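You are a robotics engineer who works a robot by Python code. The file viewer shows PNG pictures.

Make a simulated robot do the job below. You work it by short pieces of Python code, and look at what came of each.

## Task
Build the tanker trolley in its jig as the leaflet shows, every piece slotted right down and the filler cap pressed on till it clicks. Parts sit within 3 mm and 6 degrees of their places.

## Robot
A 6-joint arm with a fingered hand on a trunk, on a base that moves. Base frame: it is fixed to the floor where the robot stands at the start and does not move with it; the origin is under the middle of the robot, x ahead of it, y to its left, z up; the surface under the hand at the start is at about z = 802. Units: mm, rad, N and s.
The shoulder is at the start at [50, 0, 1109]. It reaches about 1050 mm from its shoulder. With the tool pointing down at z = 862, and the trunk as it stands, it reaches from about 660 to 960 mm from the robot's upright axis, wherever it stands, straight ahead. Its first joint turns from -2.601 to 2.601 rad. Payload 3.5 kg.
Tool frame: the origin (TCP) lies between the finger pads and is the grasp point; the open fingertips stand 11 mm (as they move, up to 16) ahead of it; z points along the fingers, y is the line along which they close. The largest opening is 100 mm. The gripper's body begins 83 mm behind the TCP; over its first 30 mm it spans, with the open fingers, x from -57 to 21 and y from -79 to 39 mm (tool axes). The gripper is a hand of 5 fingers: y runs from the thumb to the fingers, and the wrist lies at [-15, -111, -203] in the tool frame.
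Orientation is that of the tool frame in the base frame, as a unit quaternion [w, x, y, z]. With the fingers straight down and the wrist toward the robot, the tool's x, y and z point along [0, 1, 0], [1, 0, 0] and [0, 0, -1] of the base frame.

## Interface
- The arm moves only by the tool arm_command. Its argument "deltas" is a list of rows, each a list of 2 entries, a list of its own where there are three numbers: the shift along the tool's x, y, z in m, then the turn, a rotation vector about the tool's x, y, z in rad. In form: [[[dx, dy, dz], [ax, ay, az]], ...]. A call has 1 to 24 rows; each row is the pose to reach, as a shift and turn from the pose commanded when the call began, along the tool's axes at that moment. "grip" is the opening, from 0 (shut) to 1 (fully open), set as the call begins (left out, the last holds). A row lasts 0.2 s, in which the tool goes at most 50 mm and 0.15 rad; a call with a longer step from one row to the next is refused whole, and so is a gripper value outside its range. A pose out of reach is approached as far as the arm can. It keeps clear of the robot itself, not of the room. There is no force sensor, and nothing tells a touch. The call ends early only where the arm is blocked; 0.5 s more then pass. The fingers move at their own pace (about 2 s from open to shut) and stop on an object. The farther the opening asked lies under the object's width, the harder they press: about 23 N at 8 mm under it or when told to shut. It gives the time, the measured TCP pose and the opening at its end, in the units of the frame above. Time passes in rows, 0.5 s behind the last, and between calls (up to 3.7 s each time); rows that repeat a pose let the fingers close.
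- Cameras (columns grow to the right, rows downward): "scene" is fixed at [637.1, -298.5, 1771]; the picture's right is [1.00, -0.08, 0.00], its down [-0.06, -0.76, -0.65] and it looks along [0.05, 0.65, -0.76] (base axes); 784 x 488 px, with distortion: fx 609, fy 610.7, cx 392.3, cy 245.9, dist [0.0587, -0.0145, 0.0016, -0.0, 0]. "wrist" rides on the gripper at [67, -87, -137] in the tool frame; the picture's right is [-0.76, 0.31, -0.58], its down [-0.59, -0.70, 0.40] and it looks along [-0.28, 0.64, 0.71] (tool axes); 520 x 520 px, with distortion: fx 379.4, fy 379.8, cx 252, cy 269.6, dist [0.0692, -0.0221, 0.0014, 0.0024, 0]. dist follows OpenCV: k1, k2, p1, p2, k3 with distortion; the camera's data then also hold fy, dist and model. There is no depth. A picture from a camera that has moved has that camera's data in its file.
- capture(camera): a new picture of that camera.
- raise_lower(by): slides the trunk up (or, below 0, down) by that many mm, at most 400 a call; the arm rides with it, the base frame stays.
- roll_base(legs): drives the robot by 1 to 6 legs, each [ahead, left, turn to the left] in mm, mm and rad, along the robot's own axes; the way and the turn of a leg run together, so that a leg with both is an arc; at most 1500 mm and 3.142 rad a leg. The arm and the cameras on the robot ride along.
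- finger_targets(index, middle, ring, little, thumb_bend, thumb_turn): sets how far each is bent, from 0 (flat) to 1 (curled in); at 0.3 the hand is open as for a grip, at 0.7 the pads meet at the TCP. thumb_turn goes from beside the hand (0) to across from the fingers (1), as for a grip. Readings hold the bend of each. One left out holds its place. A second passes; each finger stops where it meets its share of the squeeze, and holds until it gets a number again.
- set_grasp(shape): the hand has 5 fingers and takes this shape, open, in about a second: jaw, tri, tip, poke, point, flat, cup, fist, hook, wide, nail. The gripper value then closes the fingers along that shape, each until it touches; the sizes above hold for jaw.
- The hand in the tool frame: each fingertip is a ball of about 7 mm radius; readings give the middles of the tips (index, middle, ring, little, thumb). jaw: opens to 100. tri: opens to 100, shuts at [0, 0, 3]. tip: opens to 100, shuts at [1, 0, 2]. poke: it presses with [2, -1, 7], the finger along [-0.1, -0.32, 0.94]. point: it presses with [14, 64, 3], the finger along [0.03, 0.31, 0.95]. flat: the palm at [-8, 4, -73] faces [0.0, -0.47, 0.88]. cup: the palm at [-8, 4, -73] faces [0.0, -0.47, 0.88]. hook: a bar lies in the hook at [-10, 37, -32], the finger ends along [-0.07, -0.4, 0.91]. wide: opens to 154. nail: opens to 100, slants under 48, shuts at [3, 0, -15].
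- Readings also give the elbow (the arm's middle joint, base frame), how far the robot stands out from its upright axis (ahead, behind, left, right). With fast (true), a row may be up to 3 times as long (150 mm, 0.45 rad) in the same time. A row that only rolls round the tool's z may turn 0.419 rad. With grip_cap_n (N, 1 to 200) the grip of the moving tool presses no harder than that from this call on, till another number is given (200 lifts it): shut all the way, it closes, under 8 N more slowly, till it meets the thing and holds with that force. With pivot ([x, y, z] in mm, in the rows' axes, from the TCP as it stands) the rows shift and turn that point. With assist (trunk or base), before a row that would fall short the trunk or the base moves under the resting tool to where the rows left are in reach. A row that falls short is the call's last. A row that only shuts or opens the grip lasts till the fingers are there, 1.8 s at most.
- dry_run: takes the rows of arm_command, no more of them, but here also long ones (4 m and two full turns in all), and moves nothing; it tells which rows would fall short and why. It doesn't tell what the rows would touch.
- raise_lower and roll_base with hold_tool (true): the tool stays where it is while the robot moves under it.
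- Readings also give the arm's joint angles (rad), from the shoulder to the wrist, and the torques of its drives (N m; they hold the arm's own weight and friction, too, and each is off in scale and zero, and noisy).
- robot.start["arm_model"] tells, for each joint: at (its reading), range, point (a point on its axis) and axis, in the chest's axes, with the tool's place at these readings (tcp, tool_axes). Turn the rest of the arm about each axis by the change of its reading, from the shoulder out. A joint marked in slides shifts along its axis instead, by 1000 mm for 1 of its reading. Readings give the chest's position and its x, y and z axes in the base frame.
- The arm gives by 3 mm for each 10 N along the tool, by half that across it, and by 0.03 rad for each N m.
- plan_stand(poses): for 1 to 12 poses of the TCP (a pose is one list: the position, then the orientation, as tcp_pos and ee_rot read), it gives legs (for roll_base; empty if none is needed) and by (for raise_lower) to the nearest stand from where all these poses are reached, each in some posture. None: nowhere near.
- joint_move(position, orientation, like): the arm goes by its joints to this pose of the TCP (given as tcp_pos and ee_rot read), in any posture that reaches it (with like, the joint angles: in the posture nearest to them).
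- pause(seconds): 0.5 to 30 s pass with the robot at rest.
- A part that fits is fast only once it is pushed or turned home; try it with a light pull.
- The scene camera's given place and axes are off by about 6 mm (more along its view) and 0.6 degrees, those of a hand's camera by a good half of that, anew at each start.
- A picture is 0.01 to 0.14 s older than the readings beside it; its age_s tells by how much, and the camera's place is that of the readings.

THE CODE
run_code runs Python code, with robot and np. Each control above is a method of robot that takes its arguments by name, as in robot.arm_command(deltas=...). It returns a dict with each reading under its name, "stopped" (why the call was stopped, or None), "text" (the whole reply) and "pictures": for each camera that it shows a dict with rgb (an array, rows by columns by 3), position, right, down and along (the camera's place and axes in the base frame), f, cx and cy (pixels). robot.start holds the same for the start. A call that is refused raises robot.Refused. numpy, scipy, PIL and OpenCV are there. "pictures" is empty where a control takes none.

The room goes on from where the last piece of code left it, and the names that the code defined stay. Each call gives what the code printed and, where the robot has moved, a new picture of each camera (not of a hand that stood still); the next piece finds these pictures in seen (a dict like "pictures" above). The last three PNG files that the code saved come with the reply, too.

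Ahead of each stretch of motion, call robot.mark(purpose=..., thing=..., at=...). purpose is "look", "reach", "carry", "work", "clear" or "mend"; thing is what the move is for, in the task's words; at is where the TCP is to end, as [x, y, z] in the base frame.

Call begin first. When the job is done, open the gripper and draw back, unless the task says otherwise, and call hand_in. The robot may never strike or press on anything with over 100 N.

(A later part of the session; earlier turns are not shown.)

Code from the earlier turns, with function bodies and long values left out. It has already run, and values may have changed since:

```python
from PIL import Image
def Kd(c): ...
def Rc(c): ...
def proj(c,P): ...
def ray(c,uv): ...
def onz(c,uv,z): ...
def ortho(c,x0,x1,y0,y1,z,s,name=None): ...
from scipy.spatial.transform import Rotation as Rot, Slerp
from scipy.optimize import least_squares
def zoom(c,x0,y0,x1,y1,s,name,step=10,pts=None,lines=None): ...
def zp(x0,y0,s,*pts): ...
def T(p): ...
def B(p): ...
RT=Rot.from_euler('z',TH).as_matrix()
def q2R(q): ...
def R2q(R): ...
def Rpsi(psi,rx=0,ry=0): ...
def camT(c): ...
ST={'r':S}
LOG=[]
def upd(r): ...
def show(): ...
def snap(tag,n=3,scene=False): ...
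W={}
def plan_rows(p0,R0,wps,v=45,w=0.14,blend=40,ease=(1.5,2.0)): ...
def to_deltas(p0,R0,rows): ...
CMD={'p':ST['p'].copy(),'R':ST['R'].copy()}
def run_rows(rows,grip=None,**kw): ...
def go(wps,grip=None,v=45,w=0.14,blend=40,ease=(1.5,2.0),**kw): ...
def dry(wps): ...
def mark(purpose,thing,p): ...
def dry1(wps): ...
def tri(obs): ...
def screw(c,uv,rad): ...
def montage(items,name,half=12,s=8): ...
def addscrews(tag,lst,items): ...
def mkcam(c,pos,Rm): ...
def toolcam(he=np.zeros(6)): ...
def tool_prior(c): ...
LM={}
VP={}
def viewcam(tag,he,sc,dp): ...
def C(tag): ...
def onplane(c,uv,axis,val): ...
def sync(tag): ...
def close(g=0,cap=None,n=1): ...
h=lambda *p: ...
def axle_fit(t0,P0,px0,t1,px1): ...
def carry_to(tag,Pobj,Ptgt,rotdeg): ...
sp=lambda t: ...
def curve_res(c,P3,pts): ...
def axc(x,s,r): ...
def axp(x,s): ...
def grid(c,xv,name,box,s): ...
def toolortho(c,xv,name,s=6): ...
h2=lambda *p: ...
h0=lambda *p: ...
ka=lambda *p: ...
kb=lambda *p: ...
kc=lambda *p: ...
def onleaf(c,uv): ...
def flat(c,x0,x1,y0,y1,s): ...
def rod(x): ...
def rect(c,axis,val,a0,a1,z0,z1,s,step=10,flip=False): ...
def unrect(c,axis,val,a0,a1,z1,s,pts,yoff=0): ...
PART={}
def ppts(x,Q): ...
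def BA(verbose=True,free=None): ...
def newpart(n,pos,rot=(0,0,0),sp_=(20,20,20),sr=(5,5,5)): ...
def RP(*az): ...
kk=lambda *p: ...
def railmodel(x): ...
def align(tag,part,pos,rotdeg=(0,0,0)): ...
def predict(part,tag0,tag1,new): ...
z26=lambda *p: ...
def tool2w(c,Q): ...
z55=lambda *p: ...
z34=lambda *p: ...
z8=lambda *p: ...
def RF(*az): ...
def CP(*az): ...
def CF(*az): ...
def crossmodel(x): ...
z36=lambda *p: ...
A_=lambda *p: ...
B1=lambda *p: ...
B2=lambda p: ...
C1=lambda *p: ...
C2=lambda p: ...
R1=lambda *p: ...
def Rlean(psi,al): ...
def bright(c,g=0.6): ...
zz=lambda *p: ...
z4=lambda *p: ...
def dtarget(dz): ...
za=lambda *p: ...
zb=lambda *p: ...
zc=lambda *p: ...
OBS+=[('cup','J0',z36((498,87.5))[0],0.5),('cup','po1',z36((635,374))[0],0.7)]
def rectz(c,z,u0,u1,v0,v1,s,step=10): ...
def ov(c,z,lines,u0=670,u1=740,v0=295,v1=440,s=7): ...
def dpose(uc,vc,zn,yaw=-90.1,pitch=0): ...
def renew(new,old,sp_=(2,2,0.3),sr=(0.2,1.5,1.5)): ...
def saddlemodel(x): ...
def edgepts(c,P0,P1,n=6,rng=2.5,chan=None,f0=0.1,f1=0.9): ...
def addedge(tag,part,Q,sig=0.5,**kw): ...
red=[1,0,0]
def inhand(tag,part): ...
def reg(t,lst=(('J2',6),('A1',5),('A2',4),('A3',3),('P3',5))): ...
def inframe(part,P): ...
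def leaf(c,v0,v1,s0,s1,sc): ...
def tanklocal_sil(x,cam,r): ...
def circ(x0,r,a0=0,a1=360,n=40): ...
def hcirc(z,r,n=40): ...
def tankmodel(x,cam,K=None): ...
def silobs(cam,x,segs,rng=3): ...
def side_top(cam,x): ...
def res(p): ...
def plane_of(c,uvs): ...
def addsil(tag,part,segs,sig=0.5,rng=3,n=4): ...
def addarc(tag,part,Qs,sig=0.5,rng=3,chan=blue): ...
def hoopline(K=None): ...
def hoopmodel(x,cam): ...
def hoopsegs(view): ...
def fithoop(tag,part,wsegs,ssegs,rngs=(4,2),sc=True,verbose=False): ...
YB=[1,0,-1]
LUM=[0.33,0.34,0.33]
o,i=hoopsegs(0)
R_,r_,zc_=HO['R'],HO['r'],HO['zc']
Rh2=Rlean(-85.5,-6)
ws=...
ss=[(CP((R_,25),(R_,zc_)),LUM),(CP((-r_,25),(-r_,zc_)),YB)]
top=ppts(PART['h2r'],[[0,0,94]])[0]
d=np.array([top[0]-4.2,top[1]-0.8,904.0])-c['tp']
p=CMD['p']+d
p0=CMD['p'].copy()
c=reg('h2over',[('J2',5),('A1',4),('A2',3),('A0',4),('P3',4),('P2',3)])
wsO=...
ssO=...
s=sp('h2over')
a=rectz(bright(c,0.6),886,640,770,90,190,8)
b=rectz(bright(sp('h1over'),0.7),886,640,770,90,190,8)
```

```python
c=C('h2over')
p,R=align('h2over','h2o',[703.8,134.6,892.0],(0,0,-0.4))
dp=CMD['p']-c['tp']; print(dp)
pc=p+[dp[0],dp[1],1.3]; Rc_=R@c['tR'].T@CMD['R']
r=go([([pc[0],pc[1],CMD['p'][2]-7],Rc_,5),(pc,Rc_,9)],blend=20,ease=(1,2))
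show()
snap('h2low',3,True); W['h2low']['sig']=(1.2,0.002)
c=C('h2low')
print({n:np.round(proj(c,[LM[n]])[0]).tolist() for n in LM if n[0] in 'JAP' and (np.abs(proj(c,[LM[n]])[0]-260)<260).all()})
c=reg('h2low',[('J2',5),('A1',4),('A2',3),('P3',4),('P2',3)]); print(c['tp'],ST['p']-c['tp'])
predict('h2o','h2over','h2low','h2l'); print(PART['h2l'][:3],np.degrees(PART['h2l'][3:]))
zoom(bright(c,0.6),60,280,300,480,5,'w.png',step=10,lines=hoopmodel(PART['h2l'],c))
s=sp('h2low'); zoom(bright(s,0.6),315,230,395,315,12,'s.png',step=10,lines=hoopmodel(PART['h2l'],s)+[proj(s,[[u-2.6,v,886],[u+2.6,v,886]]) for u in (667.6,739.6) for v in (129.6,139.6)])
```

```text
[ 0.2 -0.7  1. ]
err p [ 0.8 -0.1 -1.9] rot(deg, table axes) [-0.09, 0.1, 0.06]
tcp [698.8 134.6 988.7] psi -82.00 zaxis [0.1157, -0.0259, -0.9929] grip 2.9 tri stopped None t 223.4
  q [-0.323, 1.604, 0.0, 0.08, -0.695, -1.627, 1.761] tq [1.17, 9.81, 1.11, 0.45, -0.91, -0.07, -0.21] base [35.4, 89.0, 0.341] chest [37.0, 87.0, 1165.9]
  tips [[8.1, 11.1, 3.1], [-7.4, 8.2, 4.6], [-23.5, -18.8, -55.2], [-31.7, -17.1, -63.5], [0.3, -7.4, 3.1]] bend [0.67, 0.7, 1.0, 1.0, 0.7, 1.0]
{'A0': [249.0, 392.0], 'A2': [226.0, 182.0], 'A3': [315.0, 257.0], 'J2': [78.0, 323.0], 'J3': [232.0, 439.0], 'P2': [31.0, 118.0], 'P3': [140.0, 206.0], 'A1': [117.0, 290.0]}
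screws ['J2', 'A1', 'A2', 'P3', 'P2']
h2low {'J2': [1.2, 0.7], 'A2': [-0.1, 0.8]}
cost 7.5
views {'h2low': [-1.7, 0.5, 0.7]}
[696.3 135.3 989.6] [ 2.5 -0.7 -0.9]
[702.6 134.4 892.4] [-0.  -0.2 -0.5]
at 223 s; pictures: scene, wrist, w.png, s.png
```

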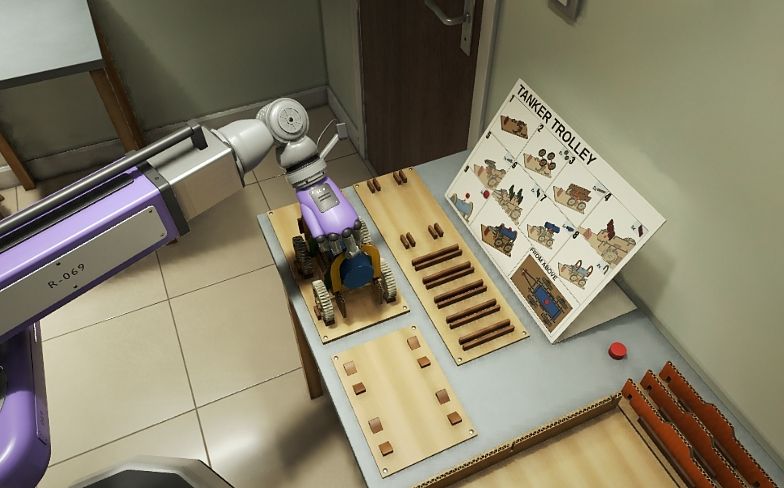

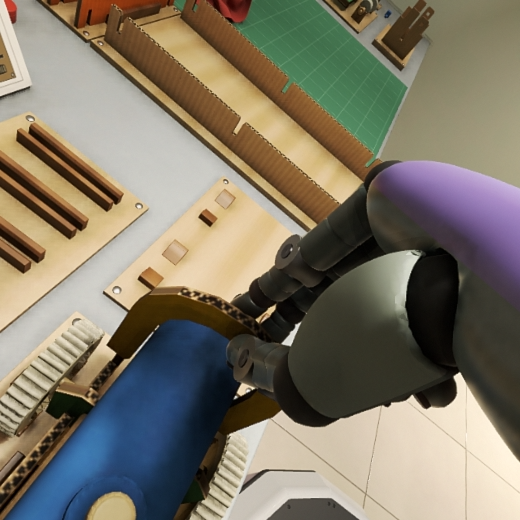

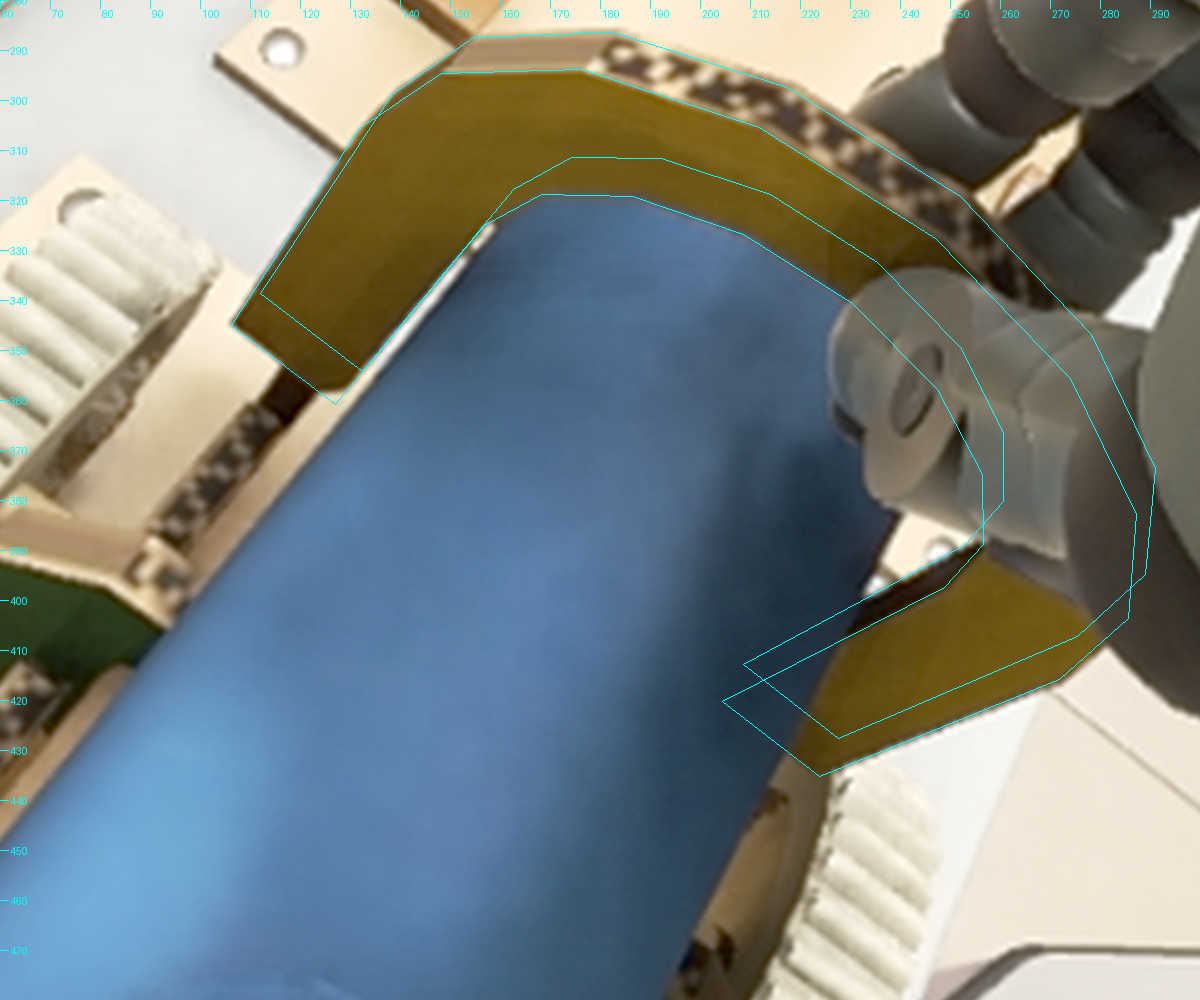

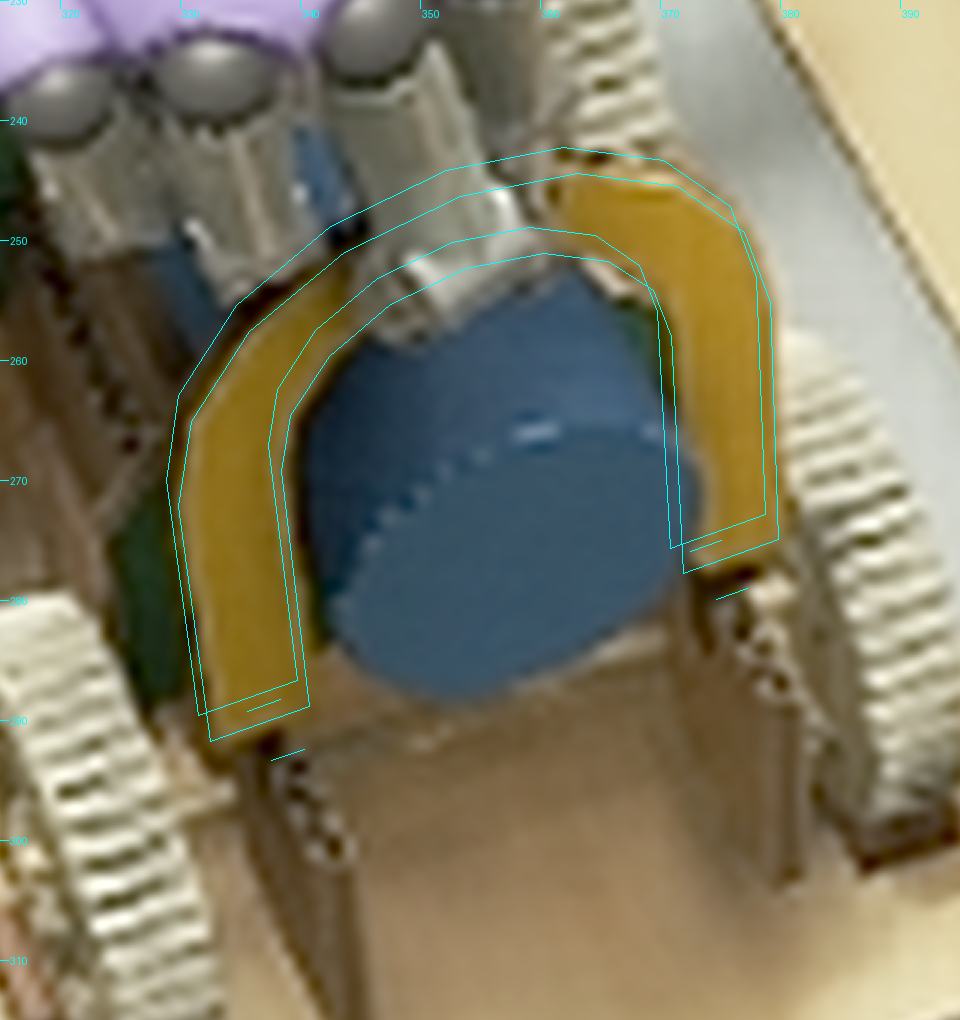

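```python
OBS[:]=[o_ for o_ in OBS if not(o_[0]=='h2low' and o_[1] in('J2',))]
BA(free=['h2low']); c=C('h2low'); print(c['tp'],ST['p']-c['tp'])
predict('h2o','h2over','h2low','h2l'); print(PART['h2l'][:3],np.degrees(PART['h2l'][3:]))
print(ppts(PART['h2l'],[[-35.6,0,0],[35.6,0,0],[0,0,101.7]]))
a=rectz(bright(c,0.5),886,715,765,115,185,12); Image.fromarray(a).save('w2.png')
s=sp('h2low'); zoom(bright(s,0.6),315,230,395,315,12,'s.png',step=10,lines=hoopmodel(PART['h2l'],s)[:1]+[proj(s,[[u-2.6,v,886],[u+2.6,v,886]]) for u in (667.6,739.6) for v in (129.6,)])
```

```text
h2low {'A2': [0.0, 0.8]}
cost 3.0
views {'h2low': [-1.0, 0.6, 0.5]}
[697.  135.4 989.5] [ 1.8 -0.7 -0.8]
[703.3 134.5 892.2] [-0.  -0.2 -0.6]
[[667.7 134.9 892.1]
 [738.9 134.1 892.3]
 [703.  134.6 993.9]]
at 223 s; pictures: w2.png, s.png
```

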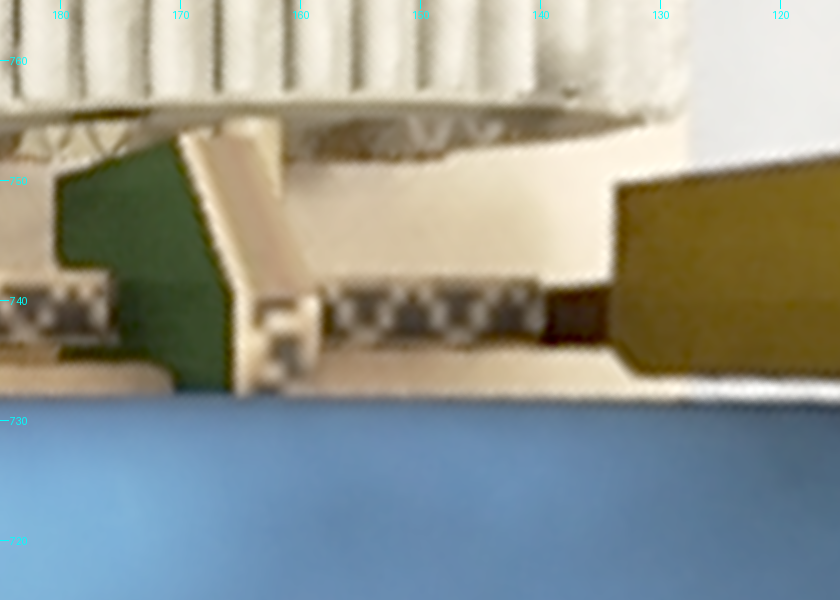

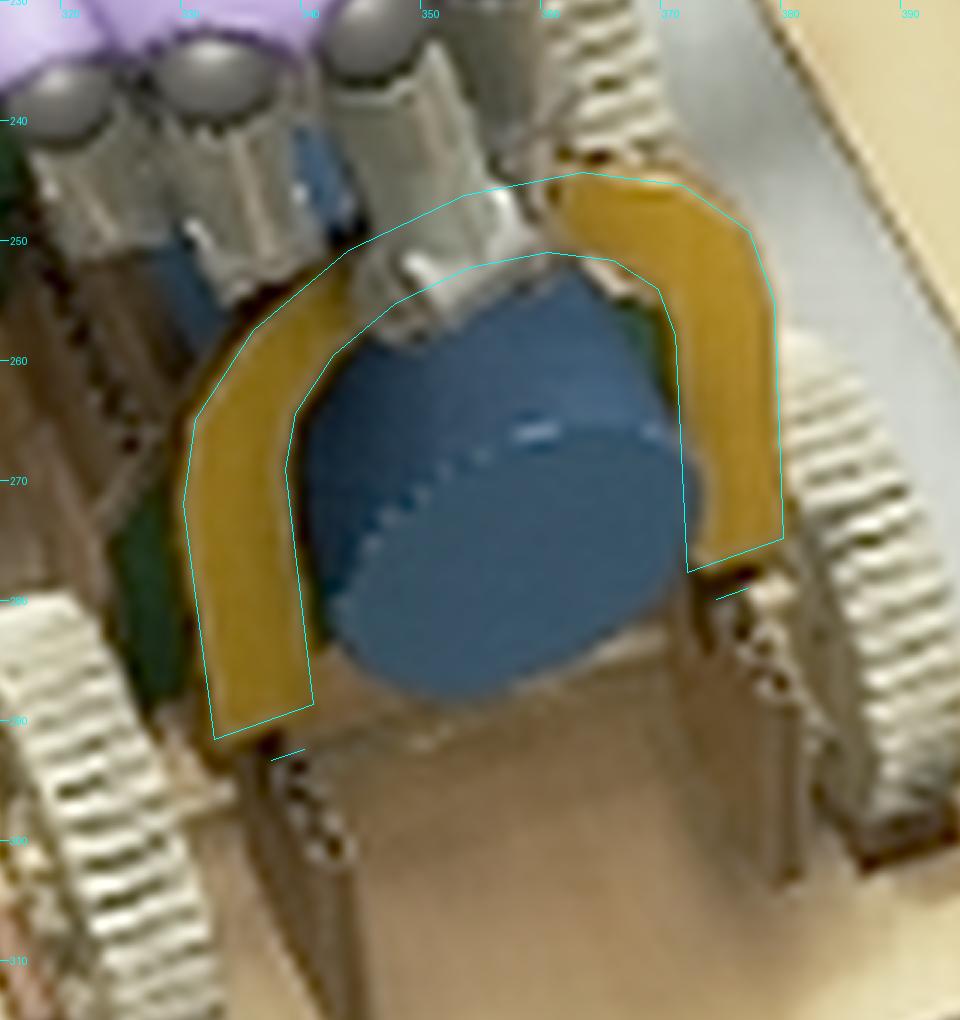

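```python
print(ST['p']-CMD['p'])
p=CMD['p']+[0,1.0,-1.5]
r=go([(p,CMD['R'],2),(p-[0,0,10],CMD['R'],3.5)],blend=5,ease=(1,1))
show()
snap('h2in',3,True); W['h2in']['sig']=(1.2,0.002)
VP['h2in']=VP['h2low'].copy()
c=reg('h2in',[('A1',4),('A2',3),('P3',4),('P2',3)]); print(c['tp'],ST['p']-c['tp'])
predict('h2l','h2low','h2in','h2i'); print(PART['h2i'][:3],np.degrees(PART['h2i'][3:]))
zoom(bright(c,0.6),60,280,300,480,5,'w.png',step=10,lines=hoopmodel(PART['h2i'],c))
s=sp('h2in'); zoom(bright(s,0.6),315,230,395,315,12,'s.png',step=10,lines=hoopmodel(PART['h2i'],s)[:1])
```

```text
[ 0.8 -0.1 -1.9]
err p [ 0.8 -0.3 -0.4] rot(deg, table axes) [-0.09, 0.1, 0.06]
tcp [698.8 135.4 978.7] psi -82.00 zaxis [0.1157, -0.0259, -0.9929] grip 2.9 tri stopped None t 224.7
  q [-0.325, 1.585, 0.0, 0.08, -0.695, -1.613, 1.775] tq [1.32, 9.75, 1.01, 0.32, -0.9, -0.02, -0.2] base [35.4, 89.0, 0.341] chest [37.0, 87.0, 1165.9]
  tips [[8.1, 11.1, 3.1], [-7.4, 8.2, 4.6], [-23.5, -18.8, -55.2], [-31.7, -17.1, -63.5], [0.3, -7.4, 3.1]] bend [0.67, 0.7, 1.0, 1.0, 0.7, 1.0]
screws ['A1', 'A2', 'P3', 'P2']
cost 2.7
views {'h2in': [-1.1, 0.5, 0.2]}
[696.8 136.2 978.3] [ 1.9 -0.8  0.4]
[703.1 135.3 881. ] [-0.1 -0.1 -0.6]
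at 225 s; pictures: scene, wrist, w.png, s.png
```

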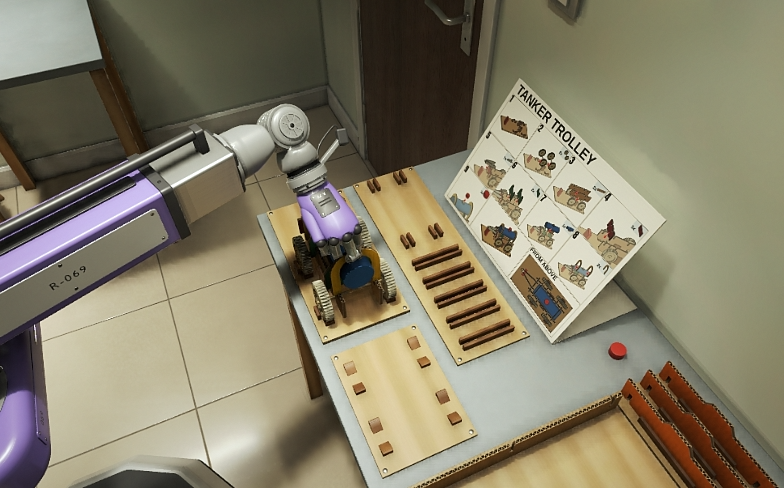

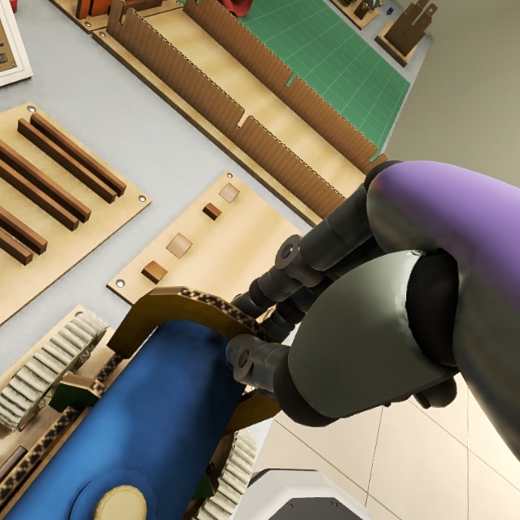

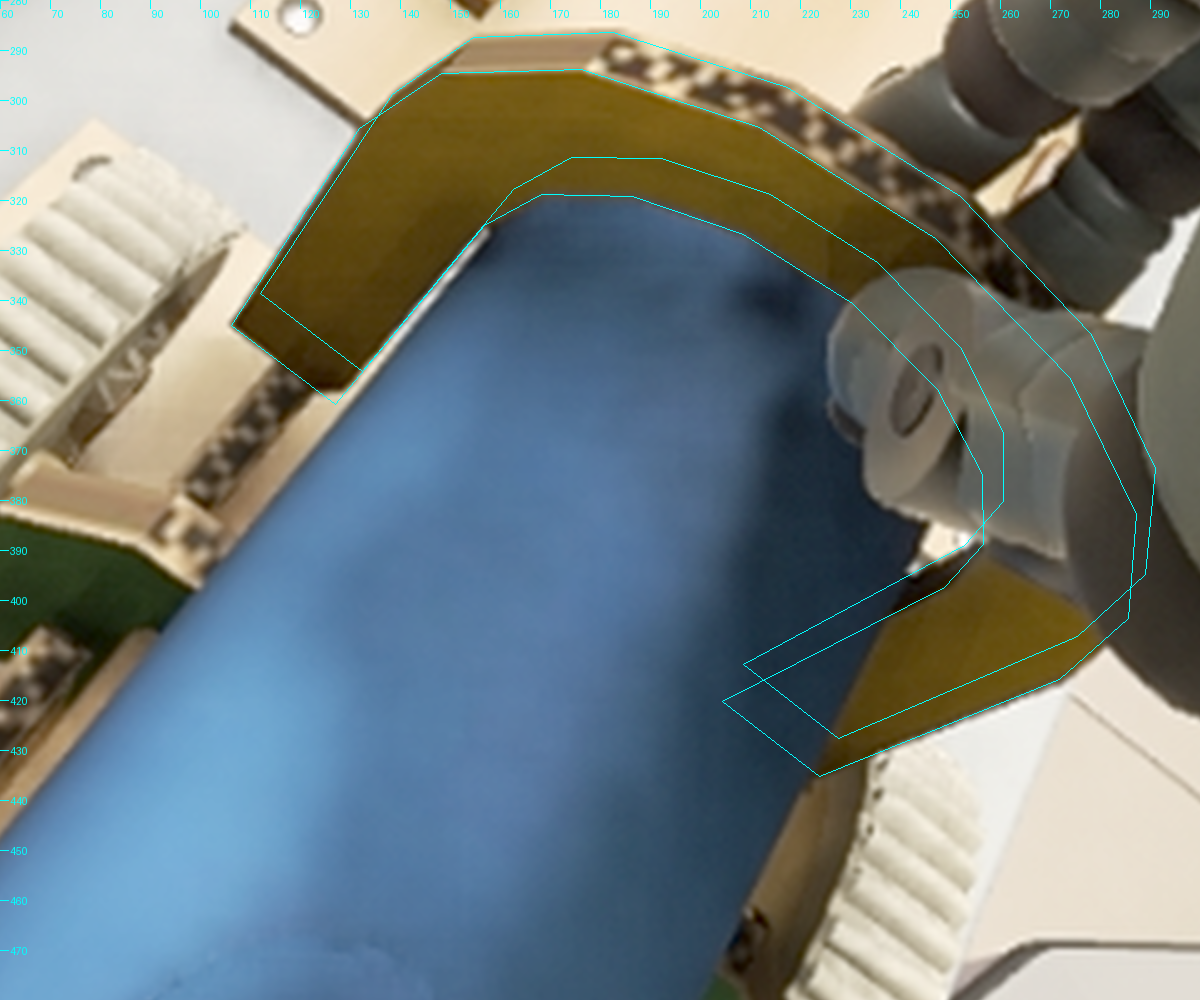

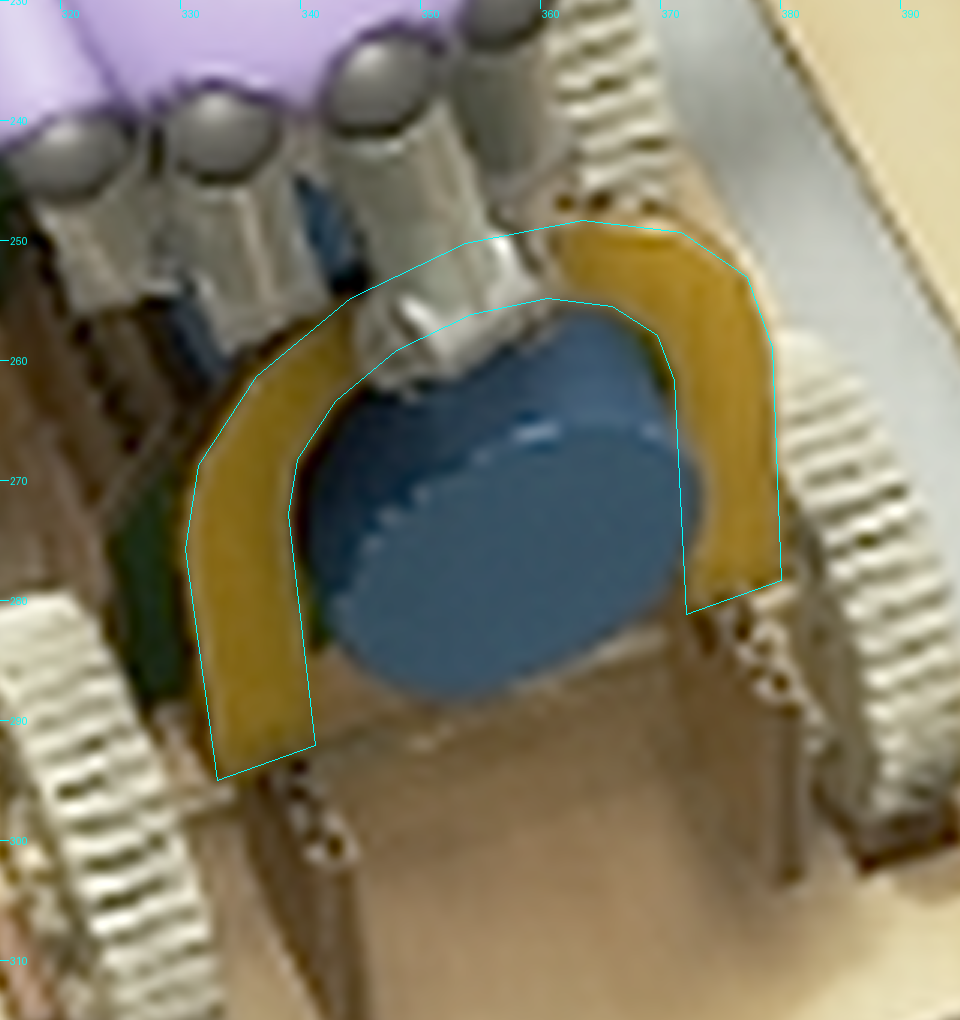

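```python
p=CMD['p']+[0,-0.1,-13.0]
r=go([(p,CMD['R'],3.5)],blend=5,ease=(1,1))
show()
snap('h2set',3,True); W['h2set']['sig']=(1.2,0.002)
VP['h2set']=VP['h2in'].copy()
c=reg('h2set',[('A1',4),('A2',3),('P3',4),('P2',3)]); print(c['tp'],ST['p']-c['tp'])
predict('h2l','h2low','h2set','h2s'); print(PART['h2s'][:3],np.degrees(PART['h2s'][3:]))
zoom(bright(c,0.6),60,280,300,480,5,'w.png',step=10,lines=hoopmodel(PART['h2s'],c))
s=sp('h2set'); zoom(bright(s,0.6),315,230,395,315,12,'s.png',step=10,lines=hoopmodel(PART['h2s'],s)[:1])
```

```text
err p [ 0.6 -1.2 -0.3] rot(deg, table axes) [-0.09, 0.1, 0.06]
tcp [698.5 134.4 965.8] psi -82.00 zaxis [0.1157, -0.0259, -0.9929] grip 2.9 tri stopped None t 225.9
  q [-0.325, 1.562, 0.0, 0.08, -0.695, -1.593, 1.789] tq [0.63, 9.01, 1.19, -0.31, -0.63, -0.28, -0.25] base [35.4, 89.0, 0.341] chest [36.9, 86.9, 1165.9]
  tips [[8.1, 11.1, 3.1], [-7.4, 8.2, 4.6], [-23.5, -18.8, -55.2], [-31.7, -17.1, -63.5], [1.2, -6.7, 3.1]] bend [0.67, 0.7, 1.0, 1.0, 0.71, 1.0]
screws ['A1', 'A2', 'P3', 'P2']
cost 3.0
views {'h2set': [-1.0, 1.1, 0.3]}
[696.7 136.5 966.3] [ 1.8 -2.1 -0.5]
[703.  135.6 869.1] [-0.1 -0.2 -0.6]
at 228 s; pictures: scene, wrist, w.png, s.png
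```

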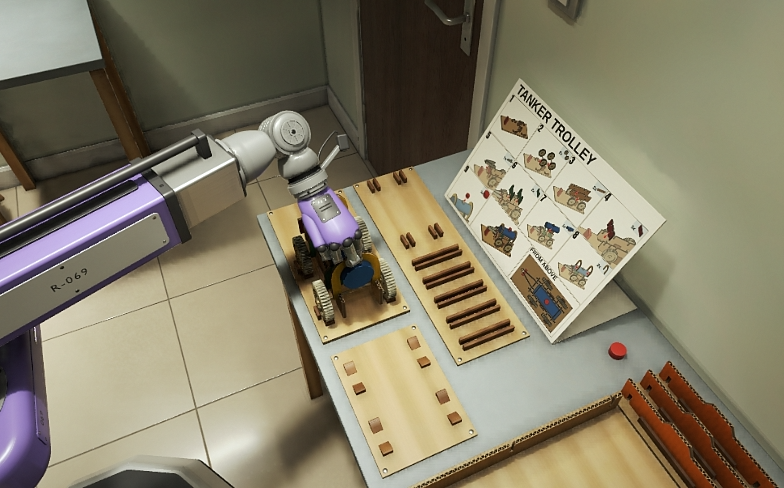

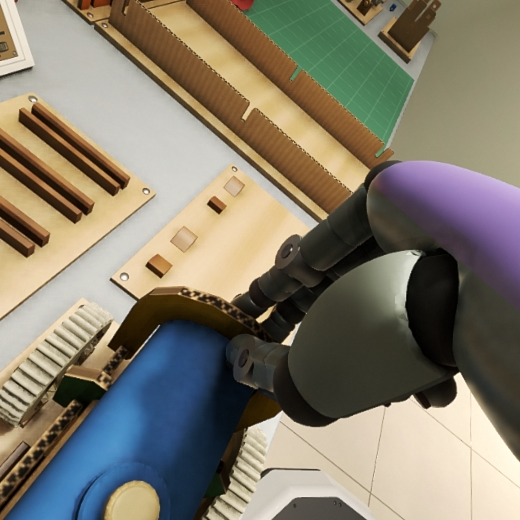

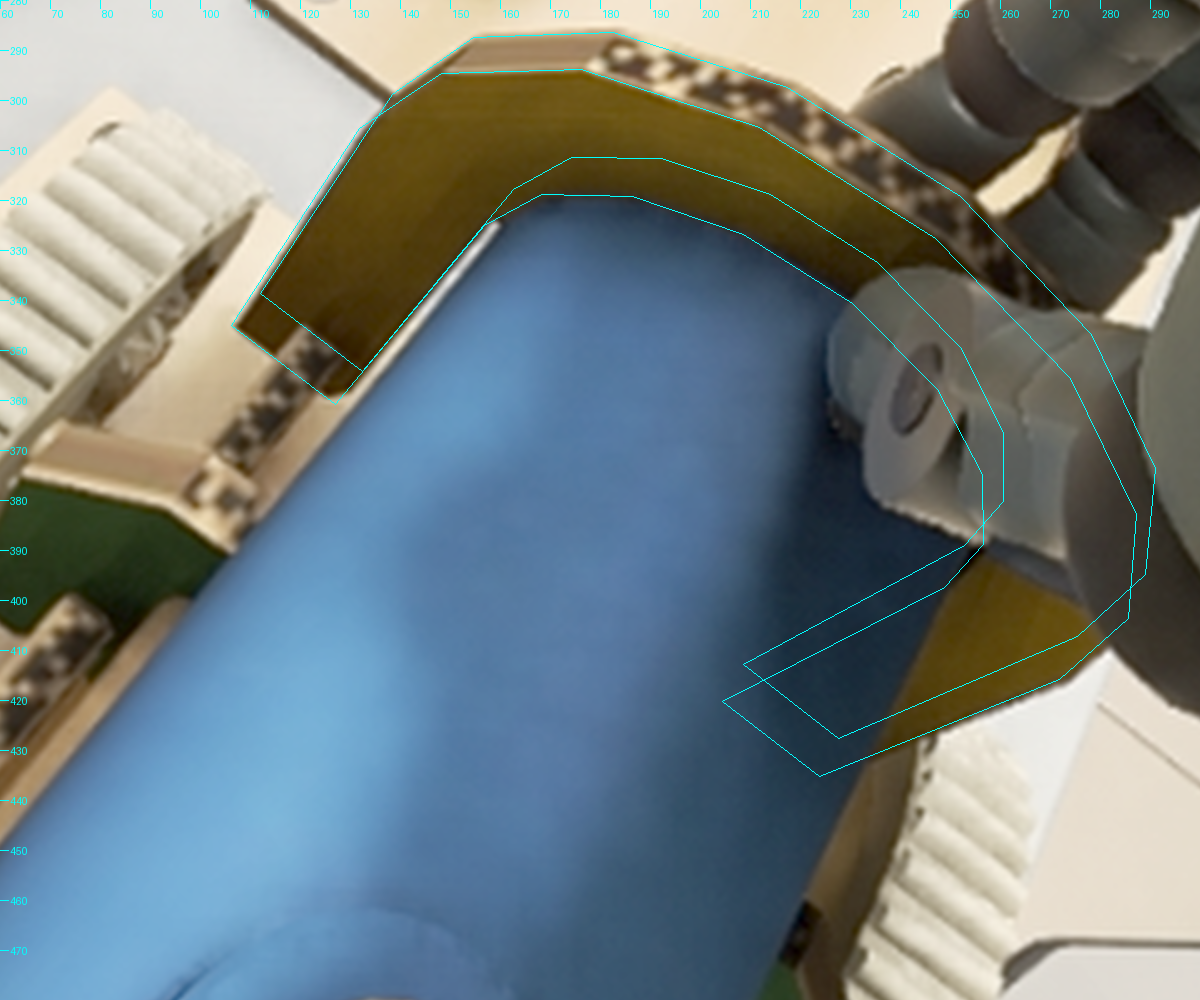

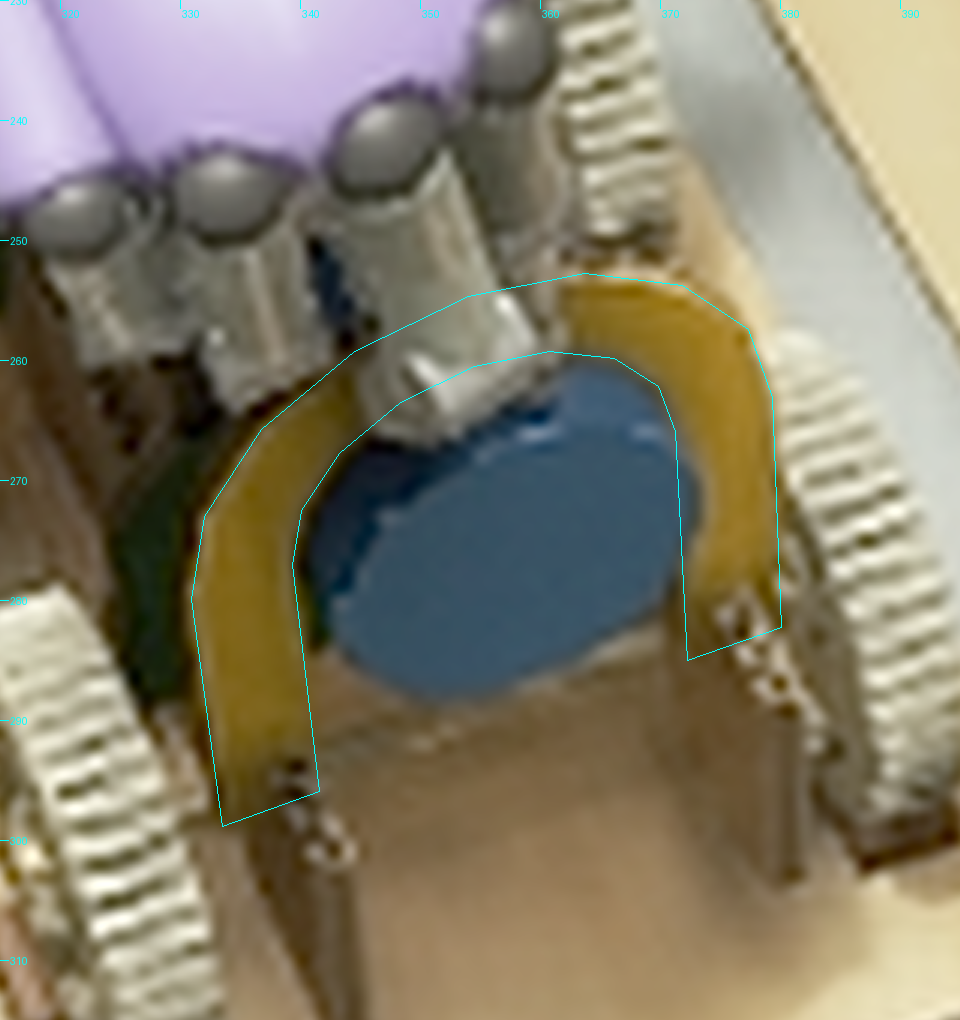

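```python
am=robot.start['arm_model']; print(am)
r=ST['r']; print({k:v for k,v in r.items() if k not in('pictures','text')})
print(sorted({tuple(np.round(T([*l[2]['robot x, y, heading'][:2],0])[:2]/5)*5) for l in LOG}))
```

```text
{'at': [0.33196, 1.93854, 0.0, 0.18466, 0.20368, -1.3247, -0.31905], 'range': [[-2.56563, 2.56563], [0.66323, 2.40855], [0.0, 0.0], [0.0, 0.33161], [-2.86234, 2.86234], [-2.00713, 2.00713], [-3.00197, 3.00197]], 'point': [[49.2, -0.2, -129.6], [49.1, -0.2, 0.4], [366.5, -109.7, 130.1], [547.0, -172.0, 203.8], [547.0, -172.0, 203.8], [635.2, -202.4, 239.8], [674.4, -202.4, 187.9]], 'axis': [[0.0009, 0.0002, -1.0], [-0.3259, -0.9454, -0.0005], [0.0, 0.0, 0.0], [0.8819, -0.3042, 0.3603], [0.8819, -0.3042, 0.3603], [-0.2502, -0.9495, -0.1892], [0.6024, 0.0002, -0.7982]], 'slides': [False, False, False, True, False, False, False], 'tcp': [746.6, -187.4, 37.0], 'tool_axes': [[-0.0001, 1.0, 0.0002], [1.0, 0.0001, 0.0008], [0.0008, 0.0002, -1.0]]}
{'stopped': None, 'clock': 225.9, 'tcp_pos': [611.7, 363.1, 965.8], 'ee_rot': [0.007, 0.969, 0.241, 0.059], 'grip_width': 2.9, 'shape': 'tri', 'bend': [0.67, 0.7, 1.0, 1.0, 0.71, 1.0], 'fingertips': [[8.1, 11.1, 3.1], [-7.4, 8.2, 4.6], [-23.5, -18.8, -55.2], [-31.7, -17.1, -63.5], [1.2, -6.7, 3.1]], 'joint angles': [-0.325, 1.562, 0.0, 0.08, -0.695, -1.593, 1.789], 'joint torques': [0.63, 9.01, 1.19, -0.31, -0.63, -0.28, -0.25], 'elbow': [442.4, 389.4, 1163.5], "joints allow a turn about the tool's z of": [0.873, -0.698], 'trunk travel left (down, up)': [-661.0, 49.0], 'robot x, y, heading': [35.4, 89.0, 0.341], 'stands out': [686.0, 351.0, 310.0, 310.0], 'chest position': [36.9, 86.9, 1165.9], 'chest axes': [[0.9407, 0.3391, -0.0006], [-0.3391, 0.9407, -0.001], [0.0002, 0.0012, 1.0]]}
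[(np.float64(65.0), np.float64(70.0)), (np.float64(75.0), np.float64(-50.0)), (np.float64(90.0), np.float64(10.0)), (np.float64(185.0), np.float64(70.0))]
at 228 s; pictures: none, as the robot has not moved
```

```python
def fk(q,chest,axes):
    Rr=np.eye(3); t=np.zeros(3)
    for j in range(7):
        a=np.array(am['axis'][j],float); pt=np.array(am['point'][j],float); d=q[j]-am['at'][j]
        if not a.any(): continue
        if am['slides'][j]: Rj=np.eye(3); tj=a*d*1000
        else: Rj=Rot.from_rotvec(a*d).as_matrix(); tj=pt-Rj@pt
        t=Rr@tj+t; Rr=Rr@Rj
    p=Rr@np.array(am['tcp'])+t; Rt=Rr@np.array(am['tool_axes']).T
    return chest+axes@p,axes@Rt
def ik(p,R,chest,axes,q0):
    f=lambda x: (lambda o: np.r_[o[0]-p,300*Rot.from_matrix(o[1]@R.T).as_rotvec()])(fk([x[0],x[1],0,*x[2:]],chest,axes))
    s=least_squares(f,np.delete(q0,2)); return np.round(s.x,3),round(s.cost,3)
r=ST['r']; ch=T(r['chest position']); ax=RT.T@np.array(r['chest axes']).T
print(ch,fk(r['joint angles'],ch,ax)[0],ST['p'])
for dx,dy in [(115,-60),(125,-60),(115,-90)]:
    ch2=ch+[dx,dy,0]; print(dx,dy)
    print(' pick ',ik(np.array([1090,-140,813]),Rpsi(0),ch2,ax,np.array([0,1.4,0,0.3,0,-1,0])),ik(np.array([1090,-140,900]),Rpsi(0),ch2,ax,np.array([0,1.4,0,0.3,0,-1,0])))
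    for psi in (-60,-70,-80,-90):
        print(' place',psi,ik(np.array([704.4,212.3,960]),Rpsi(psi),ch2,ax,np.array(r['joint angles'])),ik(np.array([704.4,212.3,1020]),Rpsi(psi),ch2,ax,np.array(r['joint angles']))[0])
ims=[]
for t in ['h1over','h2over','h2set']:
    ims.append(rectz(bright(C(t),0.7),962,680,730,187,237,10,step=5))
ims.append(rectz(sp('h1over'),962,680,730,187,237,10,step=5))
Image.fromarray(np.vstack([np.hstack(ims[:2]),np.hstack(ims[2:])])).save('s.png')
```

```text
[  64.2   69.3 1165.9] [697.9 134.7 966.4] [698.5 134.4 965.8]
115 -60
 pick  (array([ 0.2,  1.4,  0.3,  0.2, -0.8, -0.3]), np.float64(0.0)) (array([ 0.2,  1.5,  0.3,  0.2, -0.9, -0.3]), np.float64(0.0))
 place -60 (array([-0.6,  1.6,  0. , -0.6, -1.6,  1.7]), np.float64(0.0)) [-0.6  1.7  0.  -0.7 -1.7  1.6]
 place -70 (array([-0.6,  1.6,  0. , -0.6, -1.7,  1.8]), np.float64(0.0)) [-0.6  1.7  0.  -0.6 -1.8  1.7]
 place -80 (array([-0.6,  1.6,  0.1, -0.6, -1.8,  1.9]), np.float64(0.0)) [-0.6  1.7  0.1 -0.6 -1.9  1.9]
 place -90 (array([-0.6,  1.6,  0.1, -0.6, -1.9,  2.1]), np.float64(0.0)) [-0.6  1.7  0.1 -0.6 -2.   2. ]
125 -60
 pick  (array([ 0.2,  1.4,  0.3,  0.2, -0.8, -0.3]), np.float64(0.0)) (array([ 0.2,  1.5,  0.3,  0.2, -0.9, -0.3]), np.float64(0.0))
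 place -60 (array([-0.6,  1.6,  0. , -0.6, -1.6,  1.7]), np.float64(0.0)) [-0.6  1.7  0.  -0.7 -1.7  1.6]
 place -70 (array([-0.6,  1.6,  0. , -0.6, -1.7,  1.8]), np.float64(0.0)) [-0.6  1.7  0.  -0.6 -1.8  1.7]
 place -80 (array([-0.6,  1.6,  0.1, -0.6, -1.8,  1.9]), np.float64(0.0)) [-0.6  1.7  0.1 -0.6 -1.9  1.9]
 place -90 (array([-0.6,  1.6,  0.1, -0.6, -1.9,  2.1]), np.float64(0.0)) [-0.6  1.7  0.1 -0.6 -2.   2. ]
115 -90
 pick  (array([ 0.2,  1.4,  0.3,  0.2, -0.7, -0.3]), np.float64(0.0)) (array([ 0.2,  1.5,  0.3,  0.1, -0.9, -0.2]), np.float64(0.0))
 place -60 (array([-0.7,  1.6,  0. , -0.6, -1.7,  1.7]), np.float64(0.0)) [-0.7  1.7  0.  -0.6 -1.7  1.6]
 place -70 (array([-0.7,  1.6,  0.1, -0.6, -1.8,  1.8]), np.float64(0.0)) [-0.7  1.7  0.1 -0.6 -1.8  1.8]
 place -80 (array([-0.7,  1.6,  0.1, -0.6, -1.8,  2. ]), np.float64(0.0)) [-0.7  1.7  0.1 -0.6 -1.9  1.9]
 place -90 (array([-0.6,  1.6,  0.1, -0.5, -1.9,  2.1]), np.float64(0.0)) [-0.6  1.7  0.1 -0.6 -2.   2.1]
at 228 s; pictures: s.png
```

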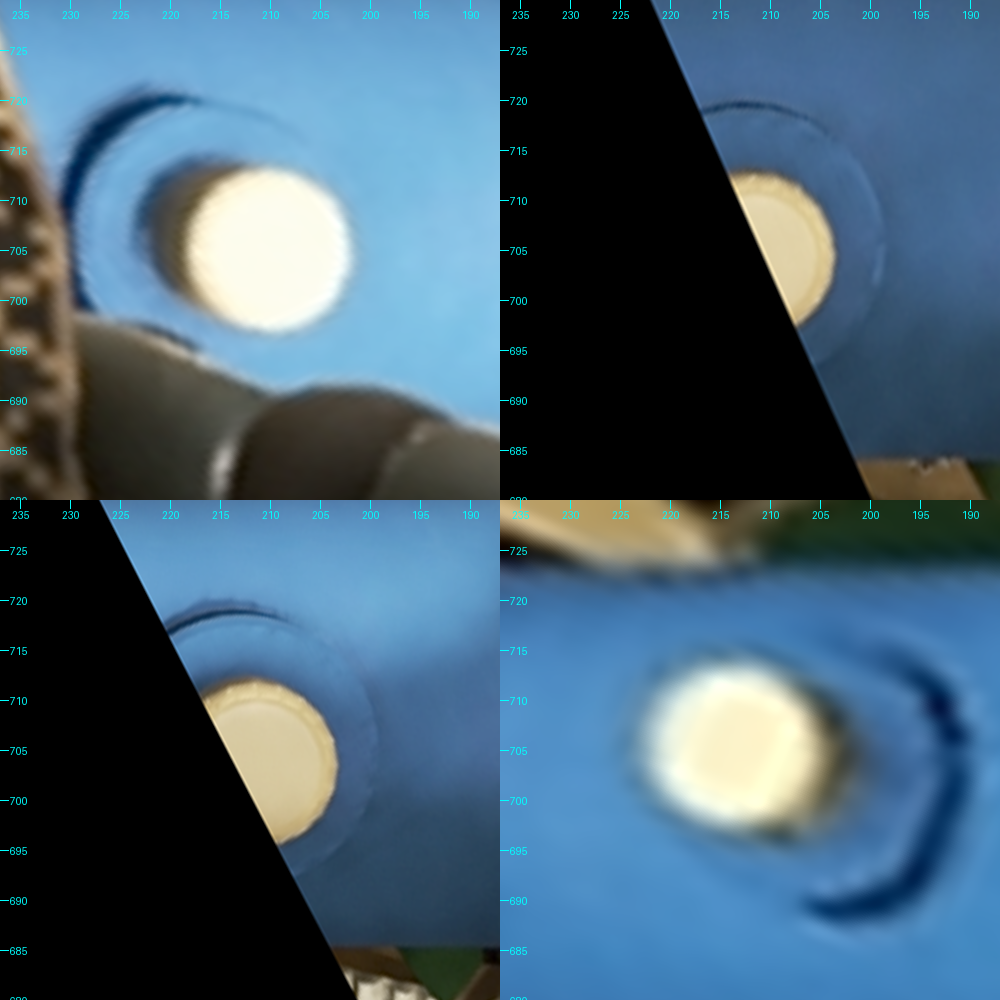

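```python
np.set_printoptions(precision=2,suppress=True)
ch2=ch+[112,-70,0]
print(ik(np.array([1090,-140,813]),Rpsi(0),ch2,ax,np.array([0,1.4,0,0.3,0,-1,0]))[0]*[1,1,1000,1,1,1],ik(np.array([705,212,955]),Rpsi(-72),ch2,ax,np.array(r['joint angles']))[0]*[1,1,1000,1,1,1])
np.set_printoptions(precision=1,suppress=True)
p0=CMD['p'].copy(); R0=CMD['R'].copy()
mark('clear','yellow hoop 2',[p0[0],p0[1],1005])
rows=[(p0+[0,0,0.3],R0),(p0+[0,0,0.6],R0),(p0+[0,0,1.0],R0)]+plan_rows(p0+[0,0,1.0],R0,[(p0+[0,0,20],R0,9),(p0+[8,-4,42],R0,16)],ease=(1.5,1.0),blend=20)
r=run_rows(rows,grip=0.14)
mark('reach','filler cap',[1090,-140,813])
r=upd(robot.roll_base(legs=[[112,-70,0]]))
show()
snap('rolled',3,True); W['rolled']['sig']=(1.5,0.003)
c=C('rolled')
print({n:np.round(proj(c,[LM[n]])[0]).tolist() for n in LM if n[0] in 'JAP' and (np.abs(proj(c,[LM[n]])[0]-260)<260).all()})
zoom(bright(c,0.7),0,0,520,520,2,'w.png',step=20,pts=[proj(c,[LM[n]])[0] for n in LM if n[0] in 'JAP'])
newpart('h2f',[703.6,134.7,869.0],(0,0,-0.4),sp_=(3,1,3),sr=(3,3,1))
s=sp('rolled'); zoom(bright(s,0.7),280,170,410,320,7,'s.png',step=10,lines=hoopmodel(PART['h1f'],s)[:1]+hoopmodel(PART['h2f'],s)[:1])
```

```text
[  0.2    1.38 304.     0.18  -0.75  -0.29] [-0.63  1.55 54.   -0.62 -1.75  1.83]
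err p [ 0.9 -0.7 -0.2] rot(deg, table axes) [0.04, 0.09, -0.16]
tcp [ 818.6   61.1 1007.9] psi -82.22 zaxis [0.1157, -0.0261, -0.9929] grip 13.2 tri stopped None t 233.3
  q [-0.312, 1.637, 0.0, 0.089, -0.696, -1.644, 1.731] tq [1.19, 10.21, 1.15, 1.34, -0.87, -0.07, -0.27] base [163.7, 59.3, 0.348] chest [165.2, 59.8, 1166.1]
  tips [[8.4, 13.6, 3.6], [-9.1, 14.1, 4.3], [-23.9, -17.2, -41.7], [-33.1, -15.9, -49.5], [-0.4, -14.0, 3.0]] bend [0.64, 0.65, 0.94, 0.96, 0.65, 1.0]
{'A2': [269.0, 282.0], 'A3': [362.0, 358.0], 'J2': [134.0, 505.0], 'P2': [75.0, 246.0], 'P3': [187.0, 331.0], 'A1': [171.0, 448.0]}
at 233 s; pictures: scene, wrist, w.png, s.png
```

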